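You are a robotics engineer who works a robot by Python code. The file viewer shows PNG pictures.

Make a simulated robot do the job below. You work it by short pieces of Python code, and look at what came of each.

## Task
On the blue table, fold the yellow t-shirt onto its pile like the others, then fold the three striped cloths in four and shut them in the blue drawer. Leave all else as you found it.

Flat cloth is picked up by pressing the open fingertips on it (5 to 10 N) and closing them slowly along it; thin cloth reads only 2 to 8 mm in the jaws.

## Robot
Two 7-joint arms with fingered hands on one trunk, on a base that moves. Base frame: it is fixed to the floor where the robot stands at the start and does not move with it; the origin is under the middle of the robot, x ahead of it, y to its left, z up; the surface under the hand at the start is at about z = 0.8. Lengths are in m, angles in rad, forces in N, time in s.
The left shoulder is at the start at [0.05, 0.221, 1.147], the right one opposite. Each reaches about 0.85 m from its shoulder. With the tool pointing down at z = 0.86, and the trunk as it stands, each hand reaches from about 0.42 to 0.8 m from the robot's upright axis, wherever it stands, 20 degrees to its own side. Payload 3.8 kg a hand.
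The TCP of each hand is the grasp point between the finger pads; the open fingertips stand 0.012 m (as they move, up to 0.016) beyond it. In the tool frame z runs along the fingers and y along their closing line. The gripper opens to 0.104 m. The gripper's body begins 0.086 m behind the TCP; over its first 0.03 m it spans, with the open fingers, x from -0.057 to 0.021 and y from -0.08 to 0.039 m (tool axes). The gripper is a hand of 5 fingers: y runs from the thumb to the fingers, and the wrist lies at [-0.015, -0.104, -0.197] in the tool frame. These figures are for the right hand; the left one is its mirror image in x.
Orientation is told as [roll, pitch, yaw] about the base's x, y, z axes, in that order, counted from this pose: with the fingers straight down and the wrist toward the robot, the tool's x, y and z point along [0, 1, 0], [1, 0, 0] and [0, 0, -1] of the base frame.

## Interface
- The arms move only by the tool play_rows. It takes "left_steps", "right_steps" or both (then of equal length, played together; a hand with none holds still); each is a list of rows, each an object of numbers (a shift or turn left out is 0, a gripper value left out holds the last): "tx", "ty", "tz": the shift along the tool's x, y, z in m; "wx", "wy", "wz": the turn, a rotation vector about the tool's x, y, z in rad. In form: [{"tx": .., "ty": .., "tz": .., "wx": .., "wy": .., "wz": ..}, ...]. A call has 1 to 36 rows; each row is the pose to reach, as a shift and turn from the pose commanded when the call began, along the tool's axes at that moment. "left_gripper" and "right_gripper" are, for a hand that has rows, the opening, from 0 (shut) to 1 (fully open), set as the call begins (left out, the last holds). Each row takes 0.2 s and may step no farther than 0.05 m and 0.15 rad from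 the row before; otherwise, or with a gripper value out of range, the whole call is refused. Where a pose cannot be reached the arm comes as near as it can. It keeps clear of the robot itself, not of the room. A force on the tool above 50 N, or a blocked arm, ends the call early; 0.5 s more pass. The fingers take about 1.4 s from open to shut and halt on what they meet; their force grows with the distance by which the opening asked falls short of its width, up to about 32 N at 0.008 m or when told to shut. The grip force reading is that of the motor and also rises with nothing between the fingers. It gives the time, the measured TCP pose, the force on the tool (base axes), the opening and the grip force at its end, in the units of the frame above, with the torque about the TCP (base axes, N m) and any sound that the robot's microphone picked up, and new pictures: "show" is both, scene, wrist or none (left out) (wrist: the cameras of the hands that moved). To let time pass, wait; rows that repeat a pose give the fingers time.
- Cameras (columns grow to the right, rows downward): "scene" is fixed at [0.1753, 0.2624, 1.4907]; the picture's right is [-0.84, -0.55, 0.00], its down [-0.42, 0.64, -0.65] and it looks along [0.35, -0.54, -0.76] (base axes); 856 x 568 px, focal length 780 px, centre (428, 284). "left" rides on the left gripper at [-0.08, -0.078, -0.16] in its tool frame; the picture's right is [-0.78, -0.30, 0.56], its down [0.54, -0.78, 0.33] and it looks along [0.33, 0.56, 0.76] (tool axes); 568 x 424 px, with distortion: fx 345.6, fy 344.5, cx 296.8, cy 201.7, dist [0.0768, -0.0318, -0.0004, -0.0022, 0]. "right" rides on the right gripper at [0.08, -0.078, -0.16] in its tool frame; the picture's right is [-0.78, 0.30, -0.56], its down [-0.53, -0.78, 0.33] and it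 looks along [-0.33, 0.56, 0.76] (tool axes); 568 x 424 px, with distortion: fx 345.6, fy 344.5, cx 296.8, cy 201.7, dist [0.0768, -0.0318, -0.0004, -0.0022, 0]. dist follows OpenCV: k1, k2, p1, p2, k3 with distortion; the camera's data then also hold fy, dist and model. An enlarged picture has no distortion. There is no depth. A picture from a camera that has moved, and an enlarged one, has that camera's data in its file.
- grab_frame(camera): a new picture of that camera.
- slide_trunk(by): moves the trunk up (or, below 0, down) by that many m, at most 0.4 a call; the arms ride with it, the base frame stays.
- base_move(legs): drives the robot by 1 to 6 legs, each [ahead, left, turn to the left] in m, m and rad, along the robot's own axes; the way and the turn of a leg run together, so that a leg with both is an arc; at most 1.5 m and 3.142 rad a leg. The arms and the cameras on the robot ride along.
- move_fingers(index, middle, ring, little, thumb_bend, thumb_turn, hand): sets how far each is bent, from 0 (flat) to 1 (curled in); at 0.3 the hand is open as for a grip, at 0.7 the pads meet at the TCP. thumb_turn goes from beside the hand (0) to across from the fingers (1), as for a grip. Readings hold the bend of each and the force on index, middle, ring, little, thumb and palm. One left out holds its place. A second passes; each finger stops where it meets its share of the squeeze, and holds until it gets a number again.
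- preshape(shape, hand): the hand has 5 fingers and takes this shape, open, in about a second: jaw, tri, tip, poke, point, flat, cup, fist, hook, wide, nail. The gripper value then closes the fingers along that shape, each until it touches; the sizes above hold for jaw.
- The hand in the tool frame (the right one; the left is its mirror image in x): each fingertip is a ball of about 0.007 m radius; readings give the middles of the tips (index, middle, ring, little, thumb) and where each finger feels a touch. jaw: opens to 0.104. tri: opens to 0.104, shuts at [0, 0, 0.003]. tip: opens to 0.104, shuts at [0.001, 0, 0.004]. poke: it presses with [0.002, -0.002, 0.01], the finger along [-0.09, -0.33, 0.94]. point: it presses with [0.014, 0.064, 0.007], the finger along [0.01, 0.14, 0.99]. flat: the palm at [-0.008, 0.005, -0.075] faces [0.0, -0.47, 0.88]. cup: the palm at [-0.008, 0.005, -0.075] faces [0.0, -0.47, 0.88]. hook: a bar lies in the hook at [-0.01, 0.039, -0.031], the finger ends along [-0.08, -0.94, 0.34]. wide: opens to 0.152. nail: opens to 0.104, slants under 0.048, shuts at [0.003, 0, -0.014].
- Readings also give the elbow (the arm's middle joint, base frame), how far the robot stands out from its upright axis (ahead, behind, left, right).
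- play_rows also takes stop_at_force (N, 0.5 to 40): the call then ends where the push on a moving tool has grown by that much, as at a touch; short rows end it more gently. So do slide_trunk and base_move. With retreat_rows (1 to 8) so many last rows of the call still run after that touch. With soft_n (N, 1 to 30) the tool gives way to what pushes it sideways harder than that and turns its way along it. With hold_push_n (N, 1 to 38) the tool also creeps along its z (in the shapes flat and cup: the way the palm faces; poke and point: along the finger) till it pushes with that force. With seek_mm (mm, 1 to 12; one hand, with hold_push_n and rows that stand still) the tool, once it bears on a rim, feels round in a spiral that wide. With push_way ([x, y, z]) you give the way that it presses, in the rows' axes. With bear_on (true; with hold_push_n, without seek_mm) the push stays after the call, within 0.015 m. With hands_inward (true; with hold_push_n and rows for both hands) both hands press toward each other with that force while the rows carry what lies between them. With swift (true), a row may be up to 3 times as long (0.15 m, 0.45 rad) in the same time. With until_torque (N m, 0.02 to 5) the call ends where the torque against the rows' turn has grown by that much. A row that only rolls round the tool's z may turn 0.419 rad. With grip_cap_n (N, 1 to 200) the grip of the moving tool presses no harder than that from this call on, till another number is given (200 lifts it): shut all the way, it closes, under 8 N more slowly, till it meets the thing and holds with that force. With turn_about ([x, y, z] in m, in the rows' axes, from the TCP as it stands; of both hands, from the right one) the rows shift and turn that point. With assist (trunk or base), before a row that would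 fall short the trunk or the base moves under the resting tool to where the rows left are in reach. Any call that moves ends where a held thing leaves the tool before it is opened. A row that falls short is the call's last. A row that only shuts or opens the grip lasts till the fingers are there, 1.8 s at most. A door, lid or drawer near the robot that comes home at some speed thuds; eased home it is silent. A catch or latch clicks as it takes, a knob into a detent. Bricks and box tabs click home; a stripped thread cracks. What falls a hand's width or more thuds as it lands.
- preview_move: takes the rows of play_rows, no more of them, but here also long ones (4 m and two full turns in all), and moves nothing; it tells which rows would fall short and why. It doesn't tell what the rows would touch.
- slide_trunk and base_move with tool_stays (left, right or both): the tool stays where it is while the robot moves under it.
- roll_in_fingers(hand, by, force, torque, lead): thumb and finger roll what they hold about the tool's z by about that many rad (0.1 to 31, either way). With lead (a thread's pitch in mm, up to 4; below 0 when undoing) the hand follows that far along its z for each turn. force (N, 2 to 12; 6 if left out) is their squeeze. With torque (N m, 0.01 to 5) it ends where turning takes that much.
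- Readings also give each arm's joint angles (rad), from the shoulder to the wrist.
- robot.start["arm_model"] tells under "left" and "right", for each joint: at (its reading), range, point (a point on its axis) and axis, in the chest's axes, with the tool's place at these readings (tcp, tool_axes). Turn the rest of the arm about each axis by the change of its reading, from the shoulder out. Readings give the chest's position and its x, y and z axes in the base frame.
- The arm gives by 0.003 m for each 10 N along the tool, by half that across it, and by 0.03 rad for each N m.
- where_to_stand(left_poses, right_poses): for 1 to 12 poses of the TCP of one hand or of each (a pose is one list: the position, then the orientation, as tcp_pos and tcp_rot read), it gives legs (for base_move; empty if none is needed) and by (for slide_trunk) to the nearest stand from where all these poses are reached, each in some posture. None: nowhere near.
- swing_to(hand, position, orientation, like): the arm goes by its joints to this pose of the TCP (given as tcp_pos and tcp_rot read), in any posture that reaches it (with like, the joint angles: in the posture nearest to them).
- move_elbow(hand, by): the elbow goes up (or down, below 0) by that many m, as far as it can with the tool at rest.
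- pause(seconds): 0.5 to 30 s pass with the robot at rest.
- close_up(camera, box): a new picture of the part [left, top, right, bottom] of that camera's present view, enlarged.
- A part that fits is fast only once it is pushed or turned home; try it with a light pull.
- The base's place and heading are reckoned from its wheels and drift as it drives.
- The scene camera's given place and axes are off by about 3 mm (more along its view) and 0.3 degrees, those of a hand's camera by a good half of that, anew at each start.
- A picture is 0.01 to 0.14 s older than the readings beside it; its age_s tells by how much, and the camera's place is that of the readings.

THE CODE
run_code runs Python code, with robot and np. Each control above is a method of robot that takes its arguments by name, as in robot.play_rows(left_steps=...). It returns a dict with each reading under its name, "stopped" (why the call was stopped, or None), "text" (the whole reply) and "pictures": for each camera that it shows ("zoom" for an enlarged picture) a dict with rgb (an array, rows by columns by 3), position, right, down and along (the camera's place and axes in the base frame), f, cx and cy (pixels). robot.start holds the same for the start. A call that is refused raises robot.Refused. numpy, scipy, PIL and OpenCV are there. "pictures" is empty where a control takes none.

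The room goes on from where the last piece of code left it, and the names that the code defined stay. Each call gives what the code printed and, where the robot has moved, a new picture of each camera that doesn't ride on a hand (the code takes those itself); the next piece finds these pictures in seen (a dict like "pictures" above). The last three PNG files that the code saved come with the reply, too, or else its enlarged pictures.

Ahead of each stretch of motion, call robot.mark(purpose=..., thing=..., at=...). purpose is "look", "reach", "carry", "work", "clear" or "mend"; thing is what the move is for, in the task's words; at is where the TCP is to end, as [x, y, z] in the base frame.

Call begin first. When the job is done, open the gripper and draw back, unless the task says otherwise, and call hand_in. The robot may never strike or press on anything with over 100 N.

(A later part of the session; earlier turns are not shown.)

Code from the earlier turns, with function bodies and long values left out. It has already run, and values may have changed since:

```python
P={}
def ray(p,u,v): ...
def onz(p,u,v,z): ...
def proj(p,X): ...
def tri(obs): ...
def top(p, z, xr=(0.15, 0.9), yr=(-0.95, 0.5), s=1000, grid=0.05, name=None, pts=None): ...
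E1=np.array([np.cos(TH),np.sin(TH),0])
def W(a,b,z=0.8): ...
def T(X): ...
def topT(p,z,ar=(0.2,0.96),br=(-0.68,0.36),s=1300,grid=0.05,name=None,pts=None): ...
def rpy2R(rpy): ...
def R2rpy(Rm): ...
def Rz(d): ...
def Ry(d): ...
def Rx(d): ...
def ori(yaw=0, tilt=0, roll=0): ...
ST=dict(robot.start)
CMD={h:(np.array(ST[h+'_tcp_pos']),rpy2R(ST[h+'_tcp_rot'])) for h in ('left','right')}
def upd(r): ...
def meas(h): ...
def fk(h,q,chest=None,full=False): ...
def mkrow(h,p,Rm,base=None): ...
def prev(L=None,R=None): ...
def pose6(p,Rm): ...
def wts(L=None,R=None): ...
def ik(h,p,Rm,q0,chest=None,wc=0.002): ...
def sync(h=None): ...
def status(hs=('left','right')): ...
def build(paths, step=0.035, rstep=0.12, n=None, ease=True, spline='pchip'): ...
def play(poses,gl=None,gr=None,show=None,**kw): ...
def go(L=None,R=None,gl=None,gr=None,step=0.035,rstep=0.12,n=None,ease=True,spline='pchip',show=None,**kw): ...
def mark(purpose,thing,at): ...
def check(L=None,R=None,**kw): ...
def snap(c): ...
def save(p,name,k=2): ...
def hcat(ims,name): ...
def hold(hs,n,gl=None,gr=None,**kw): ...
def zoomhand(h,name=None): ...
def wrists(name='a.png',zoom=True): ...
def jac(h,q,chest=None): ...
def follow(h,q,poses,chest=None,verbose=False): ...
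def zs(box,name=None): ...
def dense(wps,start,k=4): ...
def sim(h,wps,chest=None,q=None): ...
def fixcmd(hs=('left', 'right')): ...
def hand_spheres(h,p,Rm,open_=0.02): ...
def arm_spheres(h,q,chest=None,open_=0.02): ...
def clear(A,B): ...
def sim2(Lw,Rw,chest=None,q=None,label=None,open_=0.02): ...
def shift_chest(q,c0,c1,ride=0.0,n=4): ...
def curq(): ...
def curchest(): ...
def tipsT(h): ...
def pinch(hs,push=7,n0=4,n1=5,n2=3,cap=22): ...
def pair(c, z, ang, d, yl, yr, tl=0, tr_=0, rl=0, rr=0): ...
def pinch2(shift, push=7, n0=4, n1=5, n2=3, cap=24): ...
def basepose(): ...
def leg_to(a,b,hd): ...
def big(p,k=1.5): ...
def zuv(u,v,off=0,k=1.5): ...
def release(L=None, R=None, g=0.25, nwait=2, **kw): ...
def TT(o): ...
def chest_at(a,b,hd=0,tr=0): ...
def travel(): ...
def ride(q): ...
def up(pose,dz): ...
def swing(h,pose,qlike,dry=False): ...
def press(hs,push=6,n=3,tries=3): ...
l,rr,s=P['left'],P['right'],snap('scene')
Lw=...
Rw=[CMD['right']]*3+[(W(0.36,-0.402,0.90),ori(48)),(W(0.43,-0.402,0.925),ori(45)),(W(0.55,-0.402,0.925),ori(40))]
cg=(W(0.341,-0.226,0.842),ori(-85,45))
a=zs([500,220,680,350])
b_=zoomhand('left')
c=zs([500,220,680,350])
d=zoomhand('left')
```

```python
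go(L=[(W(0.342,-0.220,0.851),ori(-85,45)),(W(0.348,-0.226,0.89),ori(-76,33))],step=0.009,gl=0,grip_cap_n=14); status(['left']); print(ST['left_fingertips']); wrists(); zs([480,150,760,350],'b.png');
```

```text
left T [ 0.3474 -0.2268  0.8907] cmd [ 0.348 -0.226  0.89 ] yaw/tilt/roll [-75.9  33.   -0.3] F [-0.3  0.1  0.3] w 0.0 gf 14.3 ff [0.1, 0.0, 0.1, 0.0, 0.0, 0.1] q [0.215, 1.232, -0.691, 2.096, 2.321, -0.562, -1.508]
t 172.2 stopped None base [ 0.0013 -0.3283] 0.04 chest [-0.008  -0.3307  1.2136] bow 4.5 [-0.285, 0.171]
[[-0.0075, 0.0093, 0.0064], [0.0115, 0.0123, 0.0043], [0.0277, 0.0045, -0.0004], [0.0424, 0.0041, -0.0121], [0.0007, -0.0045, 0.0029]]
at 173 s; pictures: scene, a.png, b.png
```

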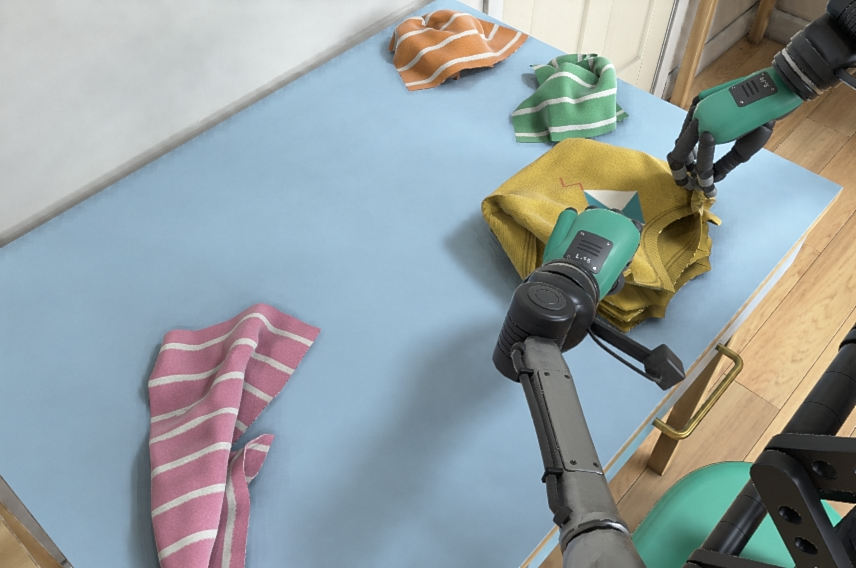

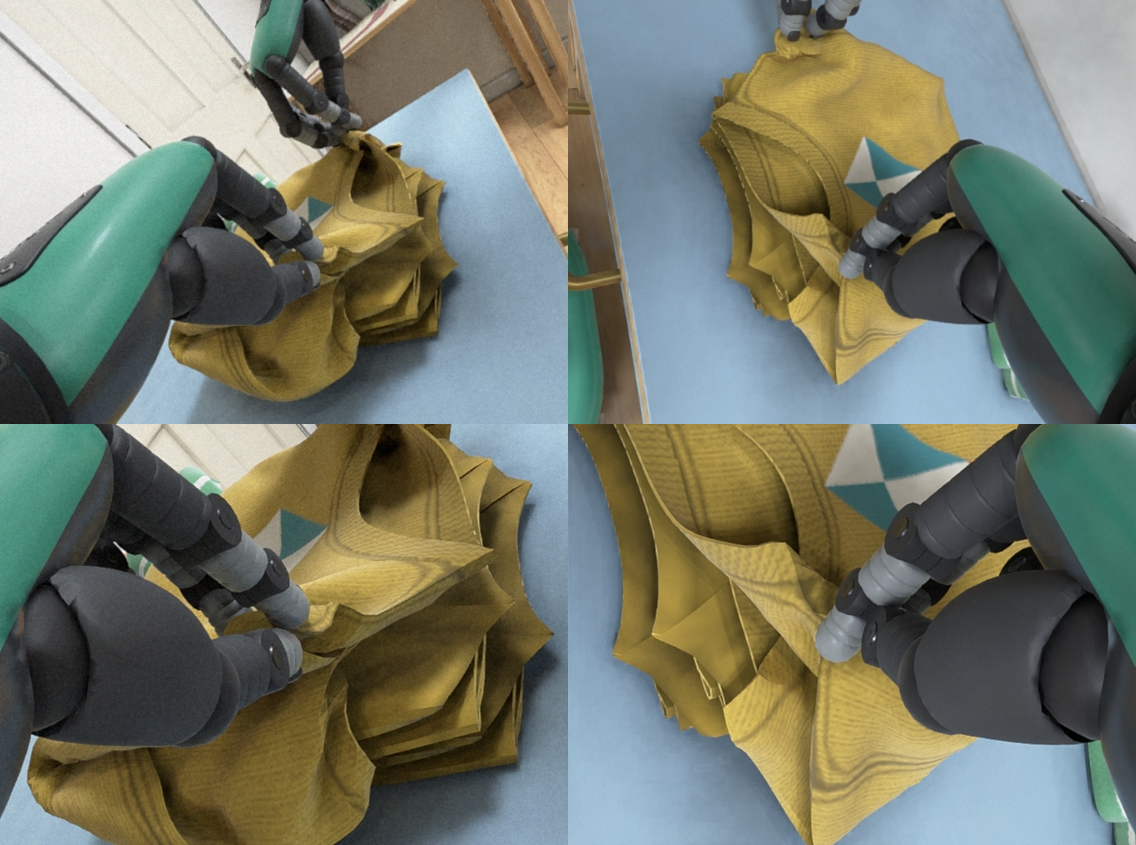

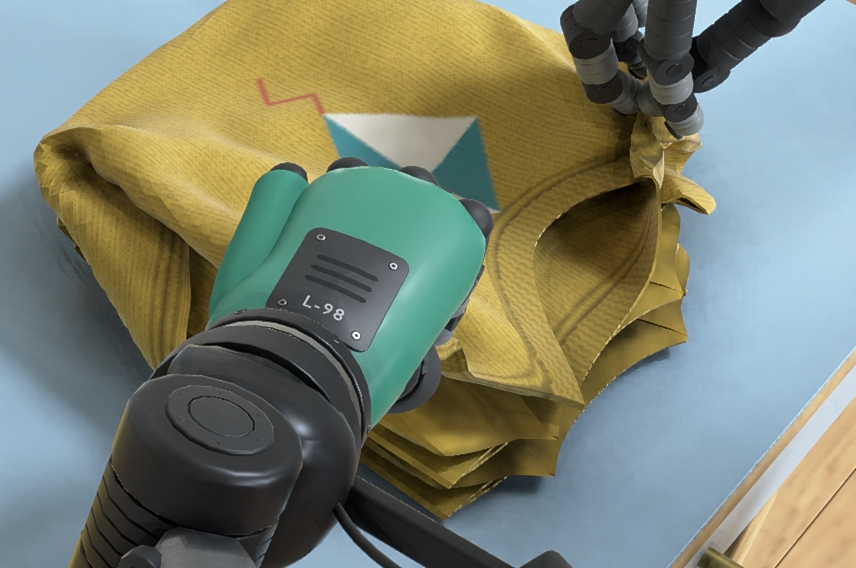

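```python
mark('mend','yellow t-shirt',W(0.74,-0.235,0.83))
Lw=[(W(0.385,-0.228,0.925),ori(-66,20)),(W(0.47,-0.228,0.95),ori(-56,10)),(W(0.57,-0.228,0.95),ori(-46,2))]
Rw=[(W(0.372,-0.405,0.925),ori(47)),(W(0.455,-0.407,0.95),ori(43)),(W(0.555,-0.407,0.95),ori(40))]
q1=sim2(Lw,Rw)
ch2=chest_at(*basepose(),-0.11); q2=shift_chest(q1,curchest(),ch2)
Lf=[(W(0.67,-0.228,0.91),ori(-36,-3)),(W(0.725,-0.228,0.835),ori(-32,-8))]; Rf=[(W(0.675,-0.407,0.91),ori(35,-3)),(W(0.745,-0.407,0.835),ori(32,-8))]
sim2(Lf,Rf,ch2,q2)
go(L=Lw,R=Rw,step=0.022); status(); wrists('a.png',False); zs([440,80,780,360],'b.png');
```

```text
l: err 0.000@0 marg 0.30 j4@0 elb [0.21 0.1  1.11] | r: err 0.000@2 marg 0.18 j4@0 elb [ 0.23 -0.74  1.09] |  clear (0.095, 3, 3) @ 1
 l: err 0.000@1 marg 0.58 j6@0 elb [0.33 0.06 0.98] | r: err 0.000@1 marg 0.39 j4@1 elb [ 0.34 -0.7   0.97] |  clear (0.048, 11, 11) @ 1
left T [ 0.5706 -0.2288  0.9499] cmd [ 0.57  -0.228  0.95 ] yaw/tilt/roll [-46.    1.7  -0.1] F [-0.6  0.1  0.1] w 0.0 gf 13.6 ff [0.0, 0.0, 0.1, 0.0, 0.0, 0.0] q [1.101, 0.689, -1.012, 1.578, 1.204, -1.073, -0.08]
right T [ 0.5539 -0.4078  0.9501] cmd [ 0.555 -0.407  0.95 ] yaw/tilt/roll [40.  -0.2  0. ] F [0.7 1.3 0. ] w 0.0 gf 19.8 ff [0.0, 0.0, 0.1, 0.1, 0.0, 0.1] q [1.103, 0.668, -1.044, 1.67, 1.059, -1.127, 0.169]
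t 175.8 stopped None base [ 0.0013 -0.3283] 0.04 chest [-0.0082 -0.3306  1.2138] bow 4.5 [-0.285, 0.171]
at 176 s; pictures: scene, a.png, b.png
```

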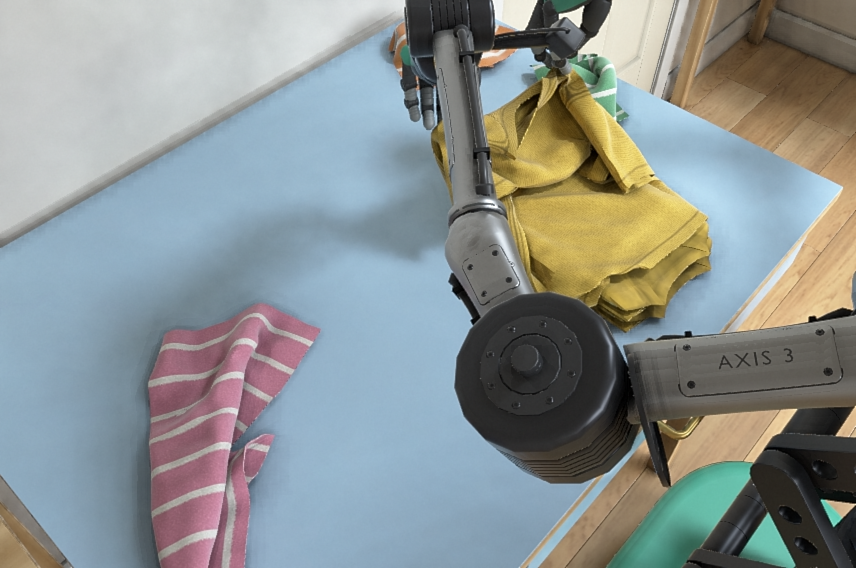

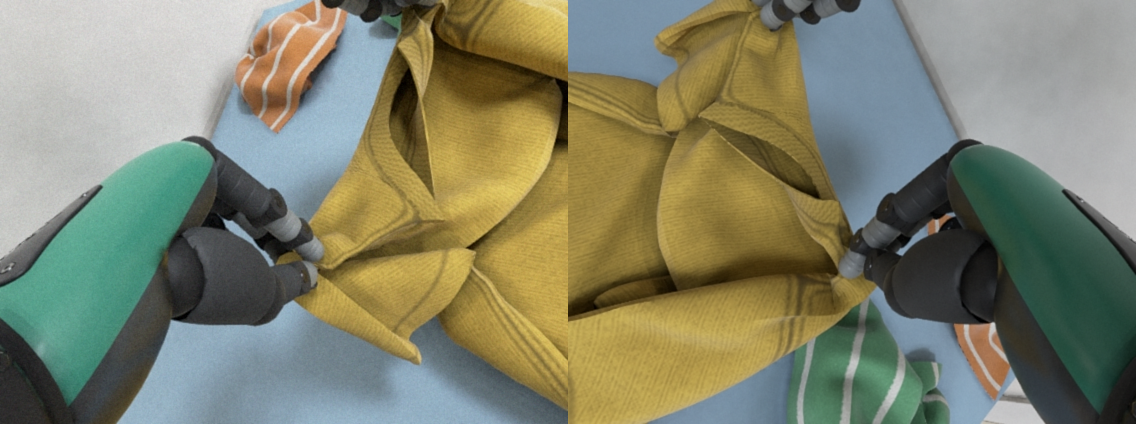

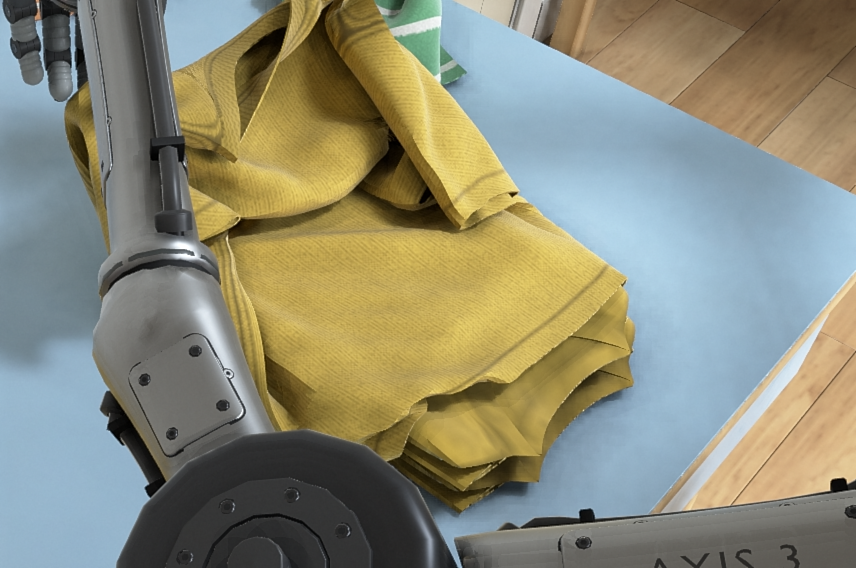

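```python
r=upd(robot.slide_trunk(by=-0.11-travel(),tool_stays='both')); sync(); status()
Lf=[(W(0.665,-0.224,0.905),ori(-36,-3)),(W(0.722,-0.222,0.826),ori(-33,-10))]; Rf=[(W(0.675,-0.403,0.905),ori(35,-3)),(W(0.738,-0.400,0.826),ori(32,-10))]
check(L=Lf,R=Rf)
go(L=Lf,R=Rf,step=0.022); status(); wrists('a.png',False); zs([340,30,780,360],'b.png');
```

```text
left T [ 0.57   -0.2279  0.9503] cmd [ 0.57   -0.2279  0.9503] yaw/tilt/roll [-46.    1.7   0. ] F [-0.5  0.4 -0.3] w 0.0 gf 13.8 ff [0.0, 0.0, 0.0, 0.0, 0.1, 0.0] q [1.562, 0.731, -0.817, 1.808, 1.356, -1.475, 0.122]
right T [ 0.5535 -0.4077  0.9504] cmd [ 0.5535 -0.4077  0.9504] yaw/tilt/roll [39.9 -0.   0.1] F [ 0.6  1.6 -0.1] w 0.0 gf 19.5 ff [0.0, 0.1, 0.1, 0.0, 0.0, 0.1] q [1.56, 0.67, -0.817, 1.881, 1.25, -1.559, 0.326]
t 179.7 stopped None base [ 0.0012 -0.3284] 0.04 chest [ 0.0554 -0.3305  1.0328] bow 17.3 [-0.115, 0.341]
9 rows; every row is in reach
left T [ 0.7217 -0.2231  0.8249] cmd [ 0.722 -0.222  0.826] yaw/tilt/roll [-33.2 -10.1  -0.2] F [-0.7 -0.   0.1] w 0.0 gf 14.1 ff [0.1, 0.0, 0.1, 0.1, 0.0, 0.0] q [1.648, 0.298, -1.0, 0.906, 1.127, -1.346, -0.096]
right T [ 0.7381 -0.4005  0.8248] cmd [ 0.738 -0.4    0.826] yaw/tilt/roll [ 32.1 -10.3  -0.1] F [ 0.2  1.1 -0.4] w 0.0 gf 19.9 ff [0.0, 0.0, 0.0, 0.1, 0.0, 0.0] q [1.696, 0.14, -0.981, 0.696, 1.066, -1.312, -0.113]
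t 182.9 stopped None base [ 0.0012 -0.3284] 0.04 chest [ 0.0557 -0.3305  1.0327] bow 17.3 [-0.115, 0.341]
at 183 s; pictures: scene, a.png, b.png
```

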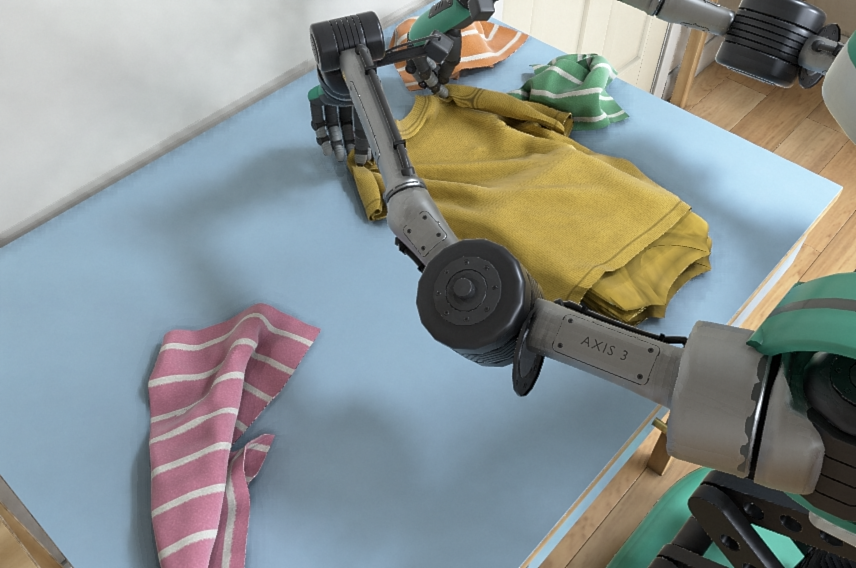

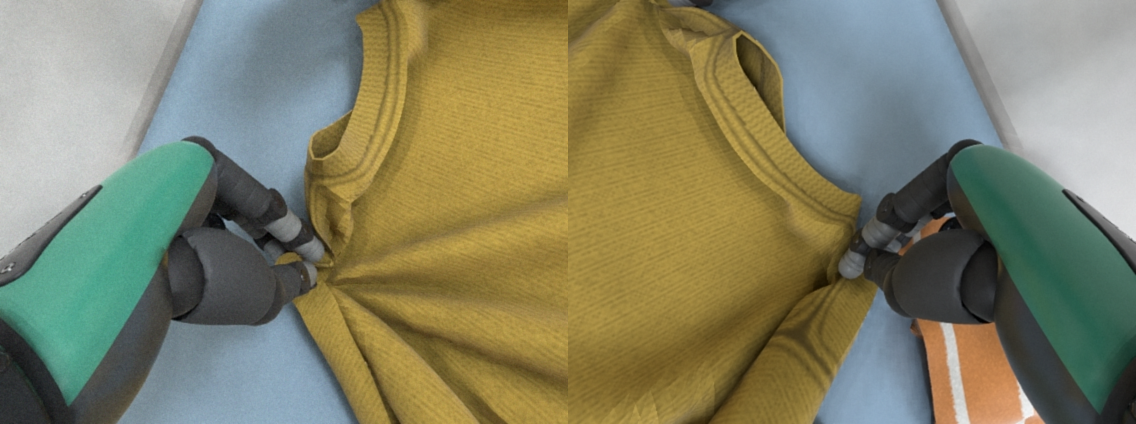

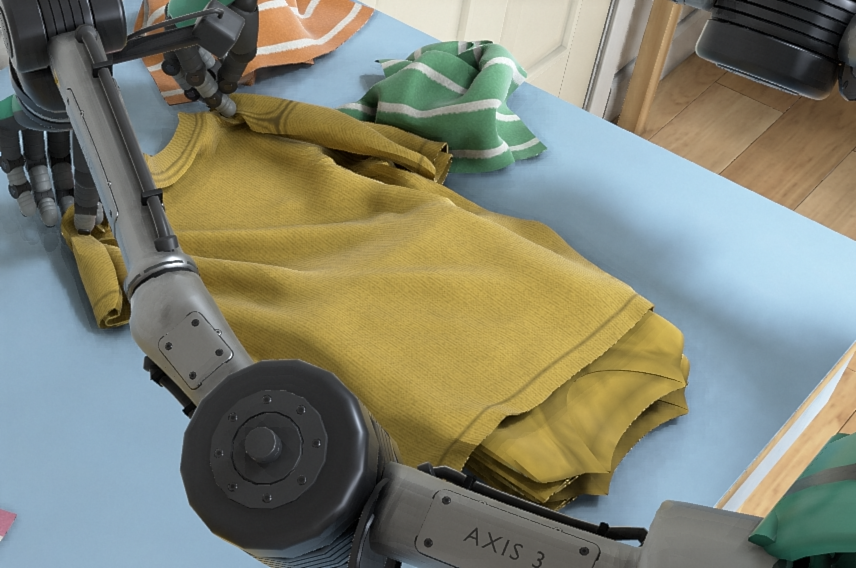

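```python
Lo=[(W(0.724,-0.222,0.83),ori(-33,-10)),(W(0.74,-0.22,0.845),ori(-33,-8)),(W(0.70,-0.17,0.92),ori(-42,0)),(W(0.63,-0.13,0.95),ori(-50,5))]
Ro=[(W(0.740,-0.400,0.83),ori(32,-10)),(W(0.752,-0.40,0.85),ori(32,-6)),(W(0.71,-0.47,0.93),ori(42,0)),(W(0.63,-0.52,0.95),ori(50,5))]
sim2(Lo,Ro)
mark('clear','yellow t-shirt',Lo[-1][0])
release(Lo,Ro,g=0.3,step=0.03); status(); wrists('a.png',False); sz=zs([300,30,760,360],'b.png')
hcat([topT(P['left'],0.812,ar=(0.3,0.85),br=(-0.62,-0.05),s=1100),topT(P['right'],0.812,ar=(0.3,0.85),br=(-0.62,-0.05),s=1100),topT(sz,0.812,ar=(0.3,0.85),br=(-0.62,-0.05),s=1100)],'c.png')
```

```text
l: err 0.000@2 marg 0.49 j4@1 elb [0.31 0.09 0.97] | r: err 0.000@2 marg 0.38 j4@0 elb [ 0.31 -0.74  0.96] |  clear (0.041, 11, 11) @ 0
left T [ 0.6302 -0.1308  0.9484] cmd [ 0.63 -0.13  0.95] yaw/tilt/roll [-49.8   5.1  -0.2] F [-0.3  0.5 -0.5] w 0.0327 gf 0.1 ff [0.1, 0.1, 0.1, 0.1, 0.0, 0.1] q [1.518, 0.792, -0.702, 1.518, 1.48, -1.445, -0.297]
right T [ 0.6298 -0.5201  0.9492] cmd [ 0.63 -0.52  0.95] yaw/tilt/roll [49.9  5.  -0.2] F [1.4 2.5 0.1] w 0.0296 gf 0.1 ff [0.0, 0.1, 0.0, 0.0, 0.0, 0.0] q [1.499, 0.771, -0.672, 1.539, 1.443, -1.463, -0.276]
t 186.0 stopped None base [ 0.0013 -0.3283] 0.04 chest [ 0.056  -0.3305  1.0323] bow 17.3 [-0.115, 0.341]
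at 186 s; pictures: scene, a.png, b.png, c.png
```

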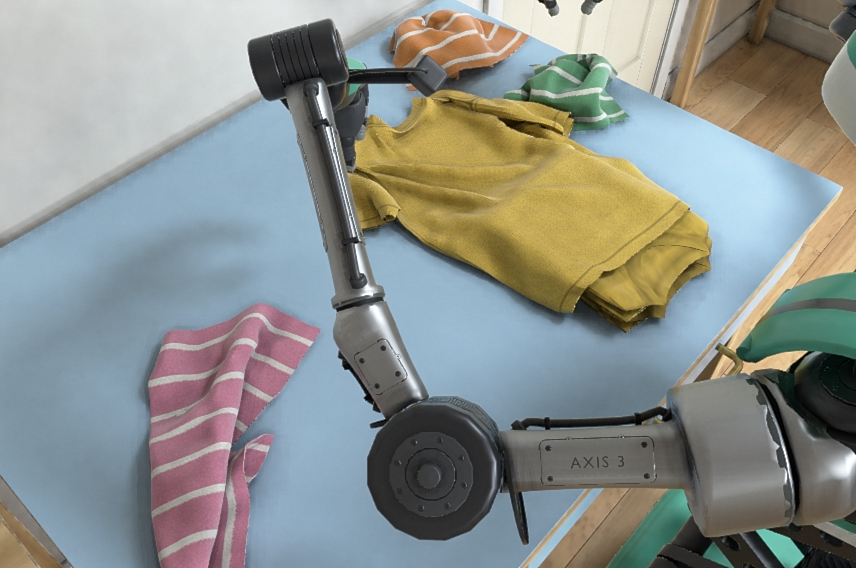

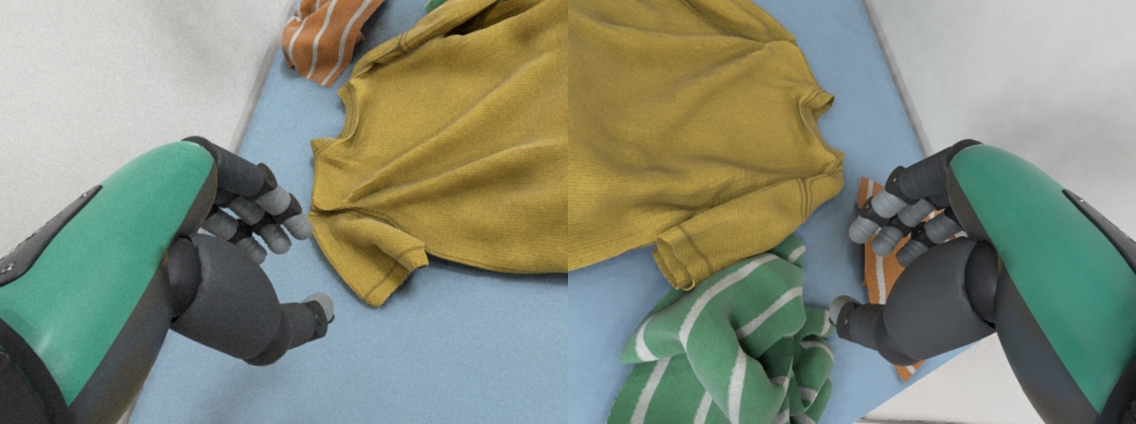

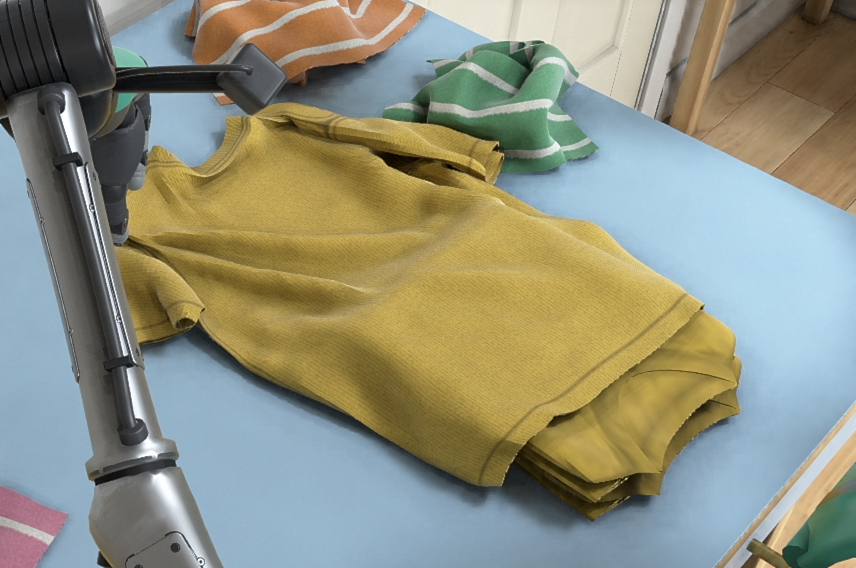

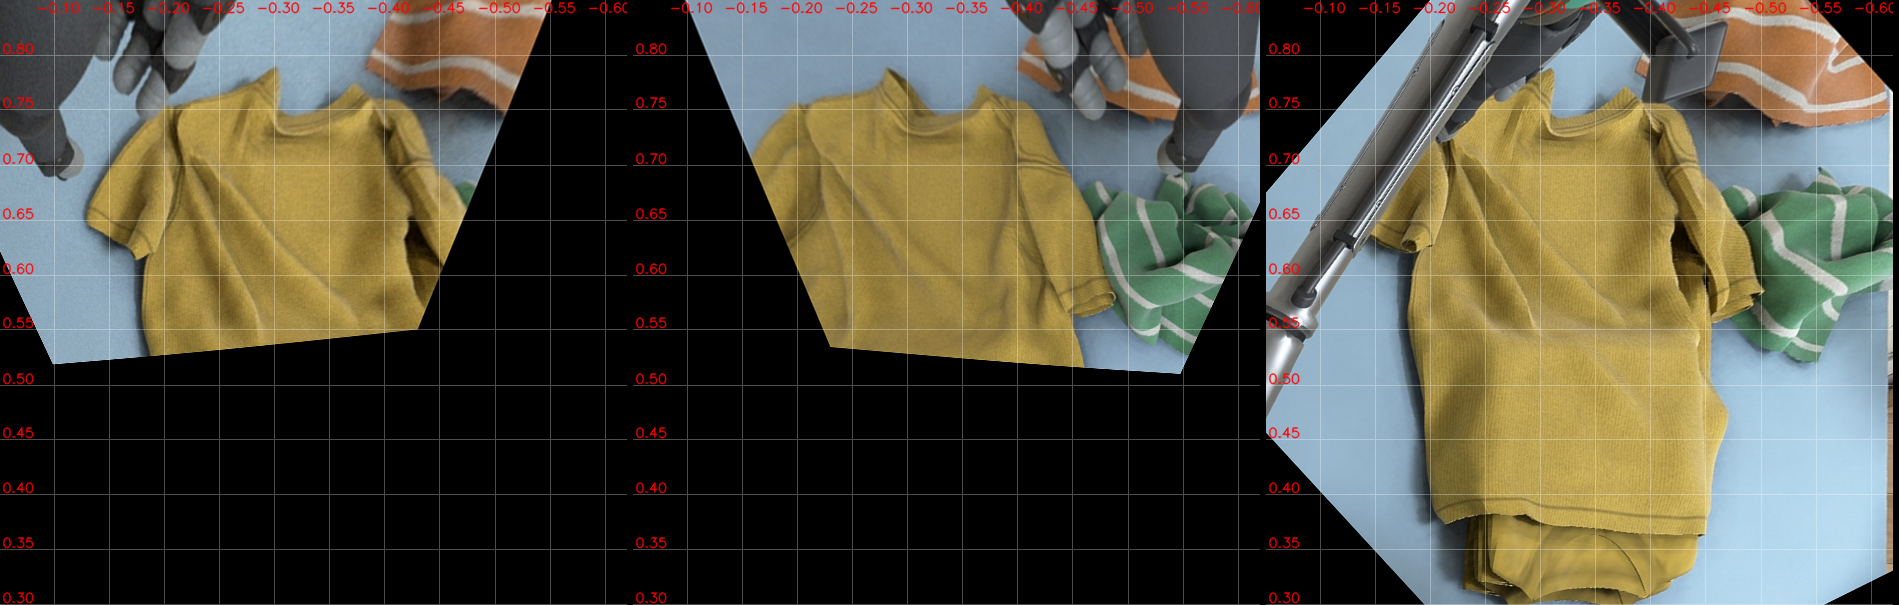

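```python
mark('mend','yellow t-shirt',W(0.38,-0.19,0.89))
r=upd(robot.slide_trunk(by=0.05-travel(),tool_stays='both')); sync()
Lw=[(W(0.40,-0.175,0.895),ori(-80,12))]; Rw=[(W(0.40,-0.487,0.895),ori(80,12))]
sim2(Lw,Rw)
go(L=Lw,R=Rw,step=0.04); status(); wrists('a.png',True)
hcat([topT(P['left'],0.806,ar=(0.26,0.56),br=(-0.36,-0.1),s=2000,pts=tipsT('left')),topT(P['right'],0.806,ar=(0.26,0.56),br=(-0.56,-0.3),s=2000,pts=tipsT('right'))],'c.png')
```

```text
l: err 0.000@0 marg 0.52 j4@0 elb [0.18 0.12 1.08] | r: err 0.000@0 marg 0.52 j4@0 elb [ 0.18 -0.77  1.07] |  clear (0.223, 3, 3) @ 0
left T [ 0.3998 -0.1731  0.8964] cmd [ 0.4   -0.175  0.895] yaw/tilt/roll [-80.1  12.1   0.1] F [-0.5  0.5  0. ] w 0.0327 gf 0.1 ff [0.0, 0.1, 0.0, 0.1, 0.1, 0.1] q [0.574, 1.164, -0.74, 1.99, 1.834, -0.942, -0.977]
right T [ 0.3999 -0.4867  0.8965] cmd [ 0.4   -0.487  0.895] yaw/tilt/roll [80.  12.3 -0.1] F [2.1 2.7 0. ] w 0.0296 gf 0.1 ff [0.0, 0.1, 0.1, 0.0, 0.1, 0.1] q [0.524, 1.154, -0.684, 1.997, 1.813, -0.951, -0.965]
t 191.0 stopped None base [ 0.0013 -0.3283] 0.04 chest [-0.0053 -0.3306  1.2043] bow 5.0 [-0.275, 0.181]
at 191 s; pictures: scene, a.png, c.png
```

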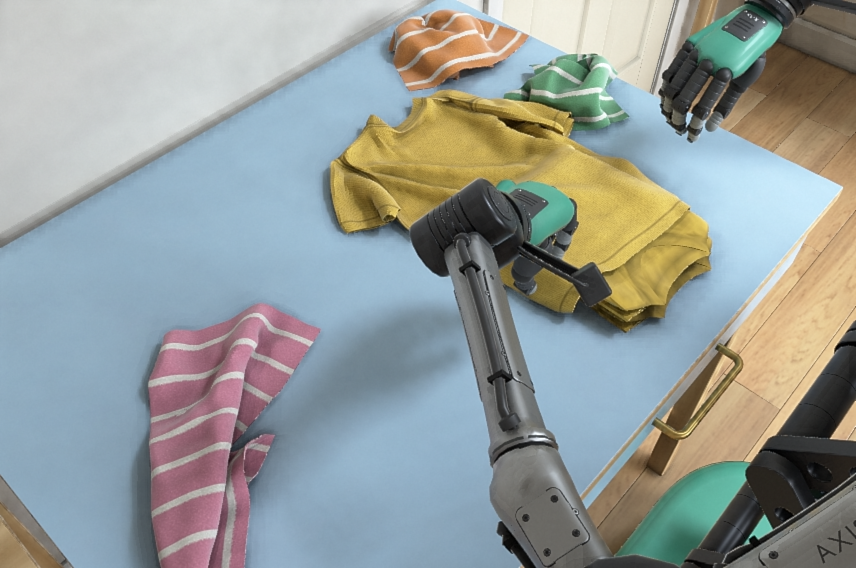

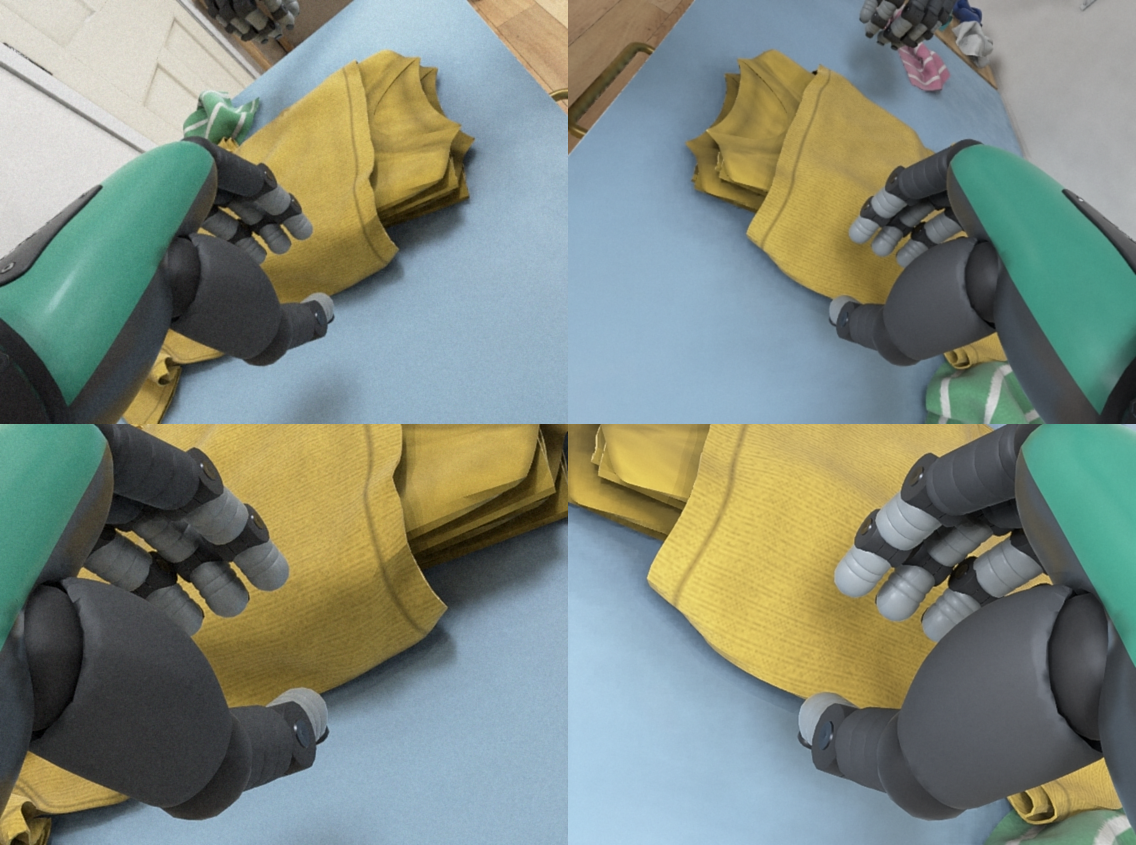

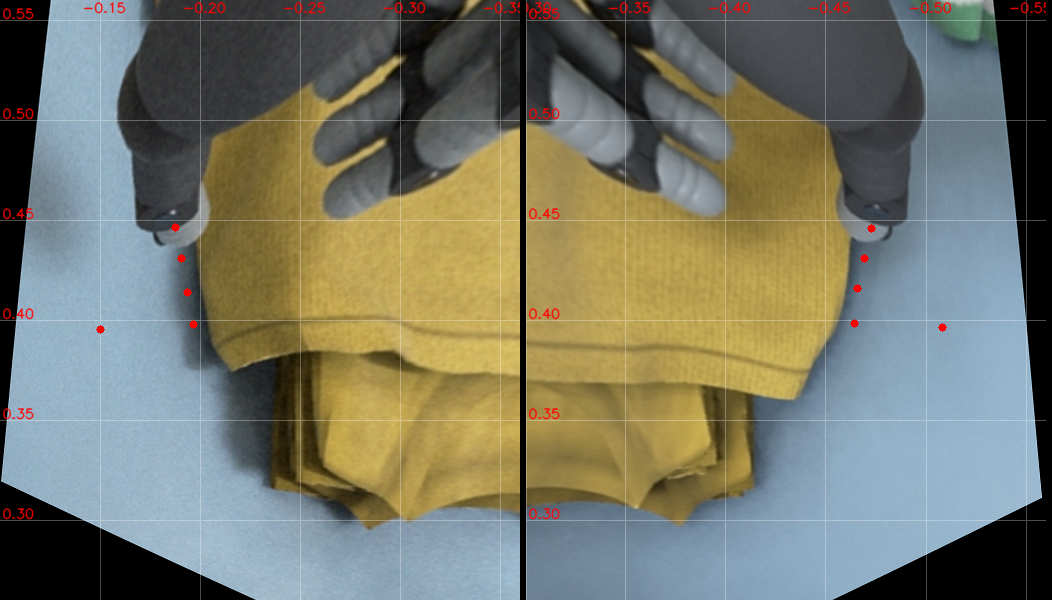

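```python
oL=ori(-72,-8); oR=ori(72,-8)
Lw=[(W(0.394,-0.243,0.885),oL),(W(0.393,-0.245,0.863),oL)]; Rw=[(W(0.383,-0.419,0.885),oR),(W(0.382,-0.417,0.863),oR)]
sim2(Lw+[(W(0.338,-0.245,0.86),oL)],Rw+[(W(0.338,-0.417,0.86),oR)])
mark('mend','yellow t-shirt',W(0.338,-0.245,0.86))
go(L=Lw,R=Rw,step=0.022); press(['left','right'],3.5,3)
pl,pr=CMD['left'][0],CMD['right'][0]
go(L=[(pl-E1*0.055,oL)],R=[(pr-E1*0.044,oR)],step=0.008,hold_push_n=3.5); status(); fixcmd()
wrists('a.png',False); sz=zs([300,30,760,360],'b.png')
```

```text
l: err 0.000@0 marg 0.29 j4@2 elb [0.19 0.1  1.07] | r: err 0.000@0 marg 0.28 j4@2 elb [ 0.18 -0.76  1.06] |  clear (0.058, 3, 3) @ 1
left T [ 0.3919 -0.2427  0.8576] cmd [ 0.3919 -0.2427  0.8576] yaw/tilt/roll [-72.4  -7.5   0.1] F [0.5 0.2 4.2] w 0.0327 gf 0.0 ff [0.1, 0.0, 0.1, 0.1, 0.0, 0.1] q [0.789, 0.857, -1.007, 2.033, 1.176, -1.173, -0.3]
right T [ 0.3815 -0.4178  0.8563] cmd [ 0.3815 -0.4178  0.8563] yaw/tilt/roll [72.2 -7.8  0.1] F [1.2 3.  2.4] w 0.0296 gf 0.1 ff [0.1, 0.0, 0.0, 0.0, 0.0, 0.1] q [0.735, 0.866, -0.969, 2.072, 1.145, -1.189, -0.278]
t 195.2 stopped None base [ 0.0013 -0.3283] 0.04 chest [-0.0058 -0.3306  1.2044] bow 5.0 [-0.275, 0.181]
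left T [ 0.3368 -0.242   0.8575] cmd [ 0.3368 -0.242   0.8575] yaw/tilt/roll [-71.9  -8.2  -0.2] F [0.1 0.7 1.8] w 0.0323 gf 0.1 ff [0.1, 0.0, 0.0, 0.0, 0.0, 0.0] q [0.709, 0.955, -1.018, 2.229, 1.096, -1.159, -0.171]
right T [ 0.3386 -0.418   0.8557] cmd [ 0.3386 -0.418   0.8557] yaw/tilt/roll [72.1 -7.8 -0.1] F [2.9 2.5 2.9] w 0.0304 gf 0.0 ff [0.1, 0.1, 0.0, 0.1, 0.1, 0.1] q [0.663, 0.946, -0.976, 2.227, 1.08, -1.164, -0.188]
t 197.6 stopped None base [ 0.0013 -0.3283] 0.04 chest [-0.0055 -0.3306  1.2043] bow 5.0 [-0.275, 0.181]
at 198 s; pictures: scene, a.png, b.png
```

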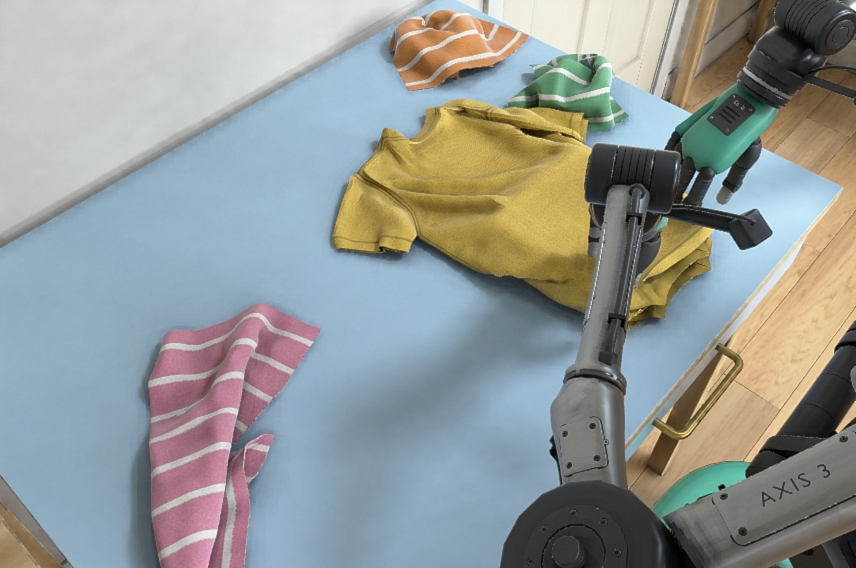

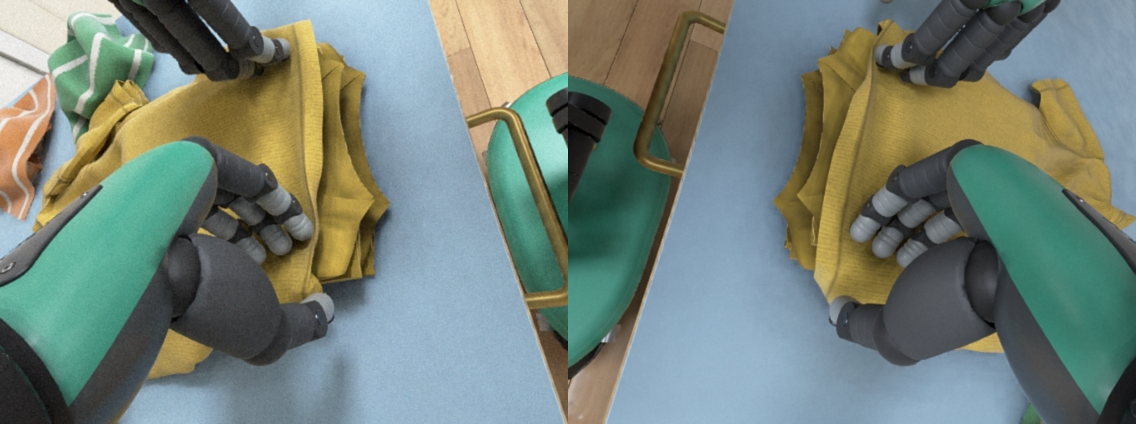

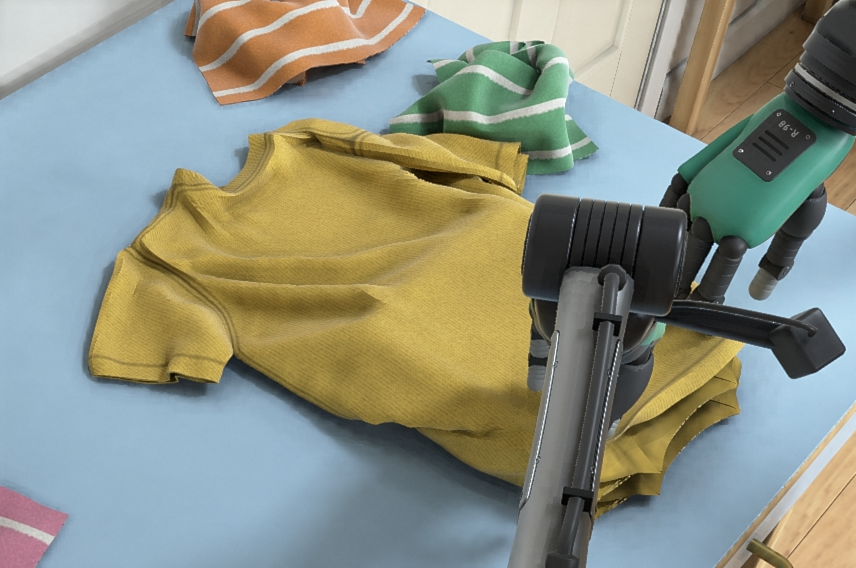

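```python
mark('mend','yellow t-shirt',W(0.56,-0.14,0.89))
go(L=[(W(0.345,-0.235,0.895),ori(-72,-4)),(W(0.40,-0.20,0.925),ori(-70,3))],R=[(W(0.345,-0.425,0.895),ori(72,-4)),(W(0.39,-0.46,0.925),ori(70,3))],step=0.035)
l1,r1=snap('left'),snap('right')
go(L=[(W(0.565,-0.135,0.895),ori(-55,3))],R=[(W(0.505,-0.48,0.90),ori(55,3))],step=0.04); status()
wrists('a.png',True); sz=zs([300,30,760,360],'b.png')
hcat([topT(l1,0.845,ar=(0.26,0.56),br=(-0.5,-0.16),s=1300),topT(r1,0.845,ar=(0.26,0.56),br=(-0.5,-0.16),s=1300),topT(P['left'],0.806,ar=(0.48,0.78),br=(-0.4,-0.06),s=1300),topT(P['right'],0.812,ar=(0.46,0.76),br=(-0.56,-0.26),s=1300)],'c.png')
```

```text
left T [ 0.5652 -0.1352  0.8967] cmd [ 0.565 -0.135  0.895] yaw/tilt/roll [-55.    2.9   0.2] F [-0.7  0.4  0. ] w 0.0319 gf 0.2 ff [0.0, 0.0, 0.1, 0.0, 0.0, 0.0] q [0.906, 0.808, -0.81, 1.489, 1.422, -1.072, -0.579]
right T [ 0.5047 -0.4795  0.9   ] cmd [ 0.505 -0.48   0.9  ] yaw/tilt/roll [55.   2.9 -0.1] F [ 1.1  2.2 -0.2] w 0.0308 gf 0.0 ff [0.0, 0.0, 0.1, 0.0, 0.0, 0.0] q [0.784, 0.894, -0.794, 1.806, 1.295, -1.038, -0.33]
t 200.8 stopped None base [ 0.0012 -0.3284] 0.04 chest [-0.0058 -0.3306  1.2044] bow 5.0 [-0.275, 0.181]
at 201 s; pictures: scene, a.png, b.png, c.png
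```

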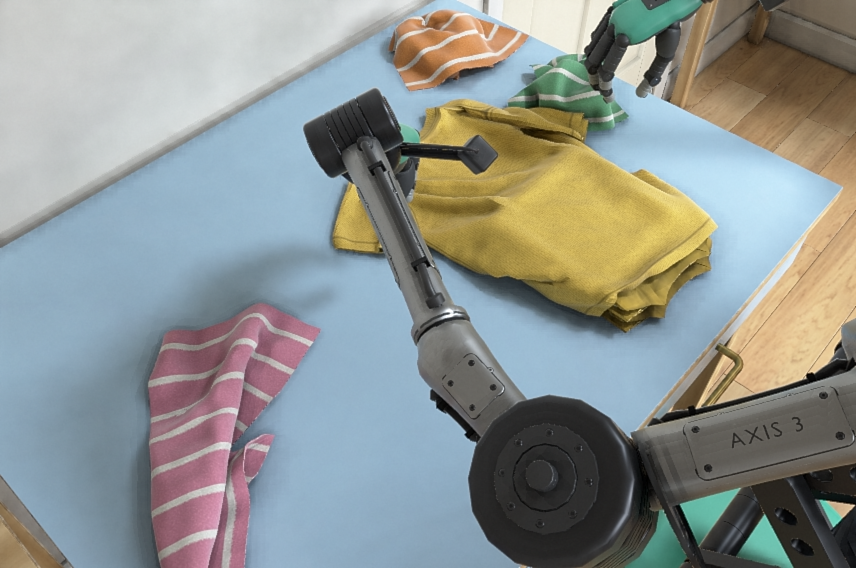

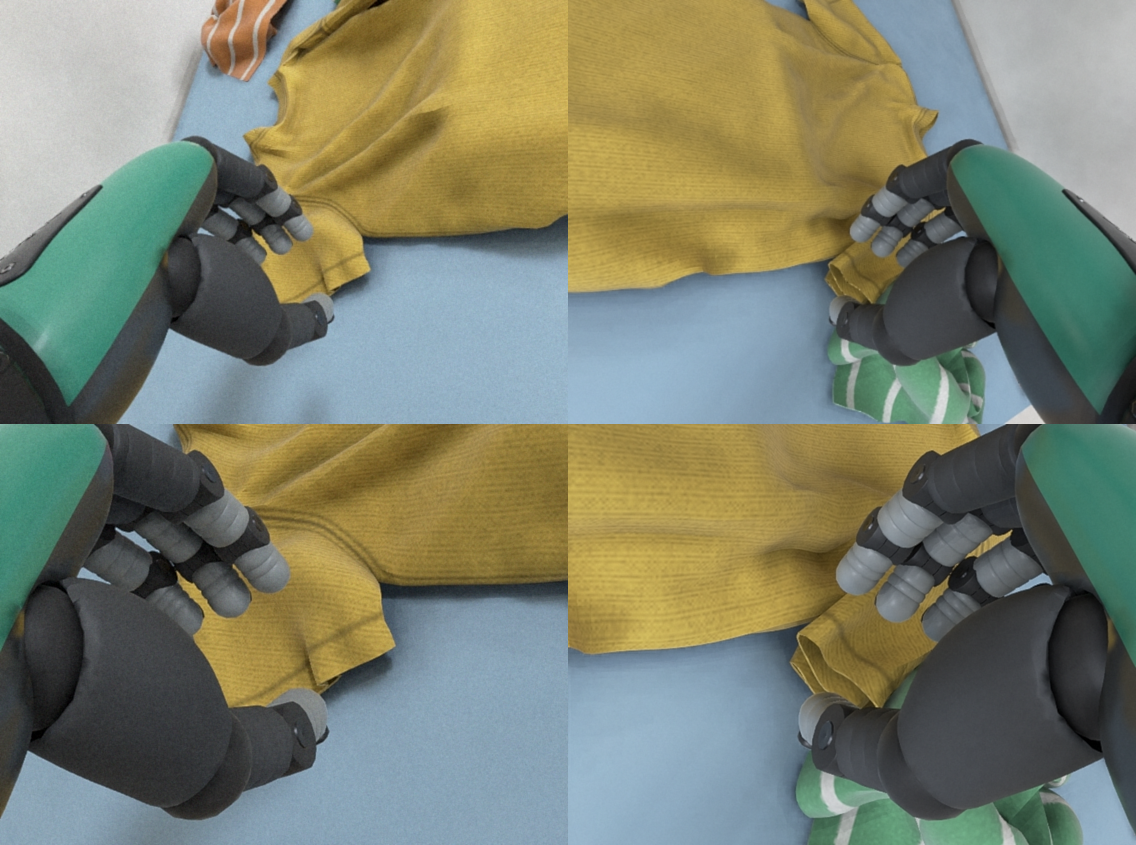

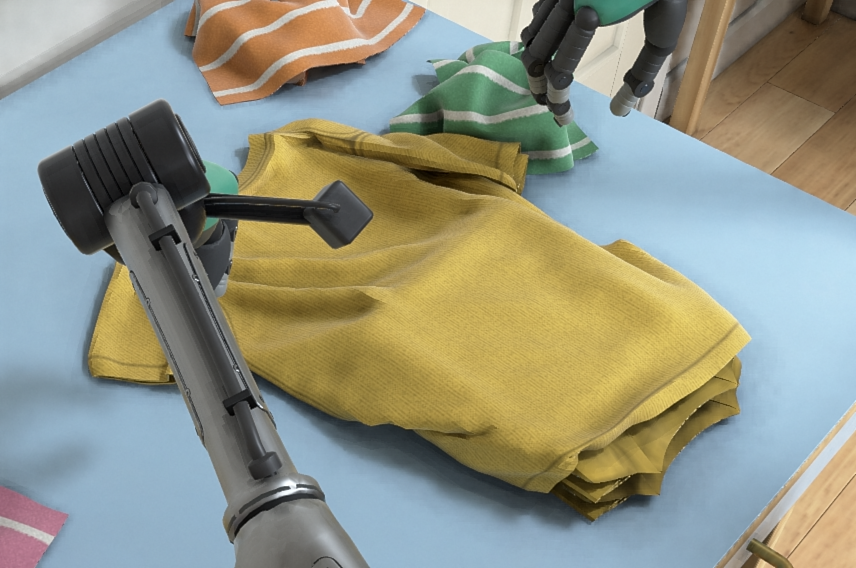

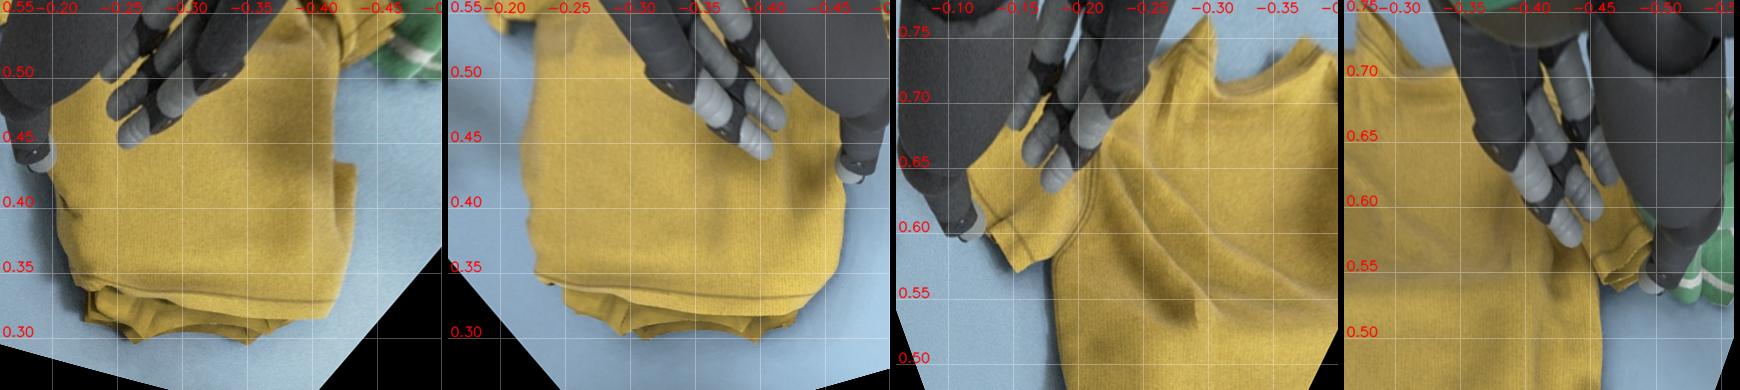

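```python
zq=zs([420,70,620,180],'a.png')
zr=robot.close_up(camera='right',box=[220,190,380,320])['pictures']['zoom']; zl=robot.close_up(camera='left',box=[230,0,430,130])['pictures']['zoom']
hcat([big(zr),big(zl)],'b.png')
```

```text
at 201 s; pictures: a.png, b.png
```

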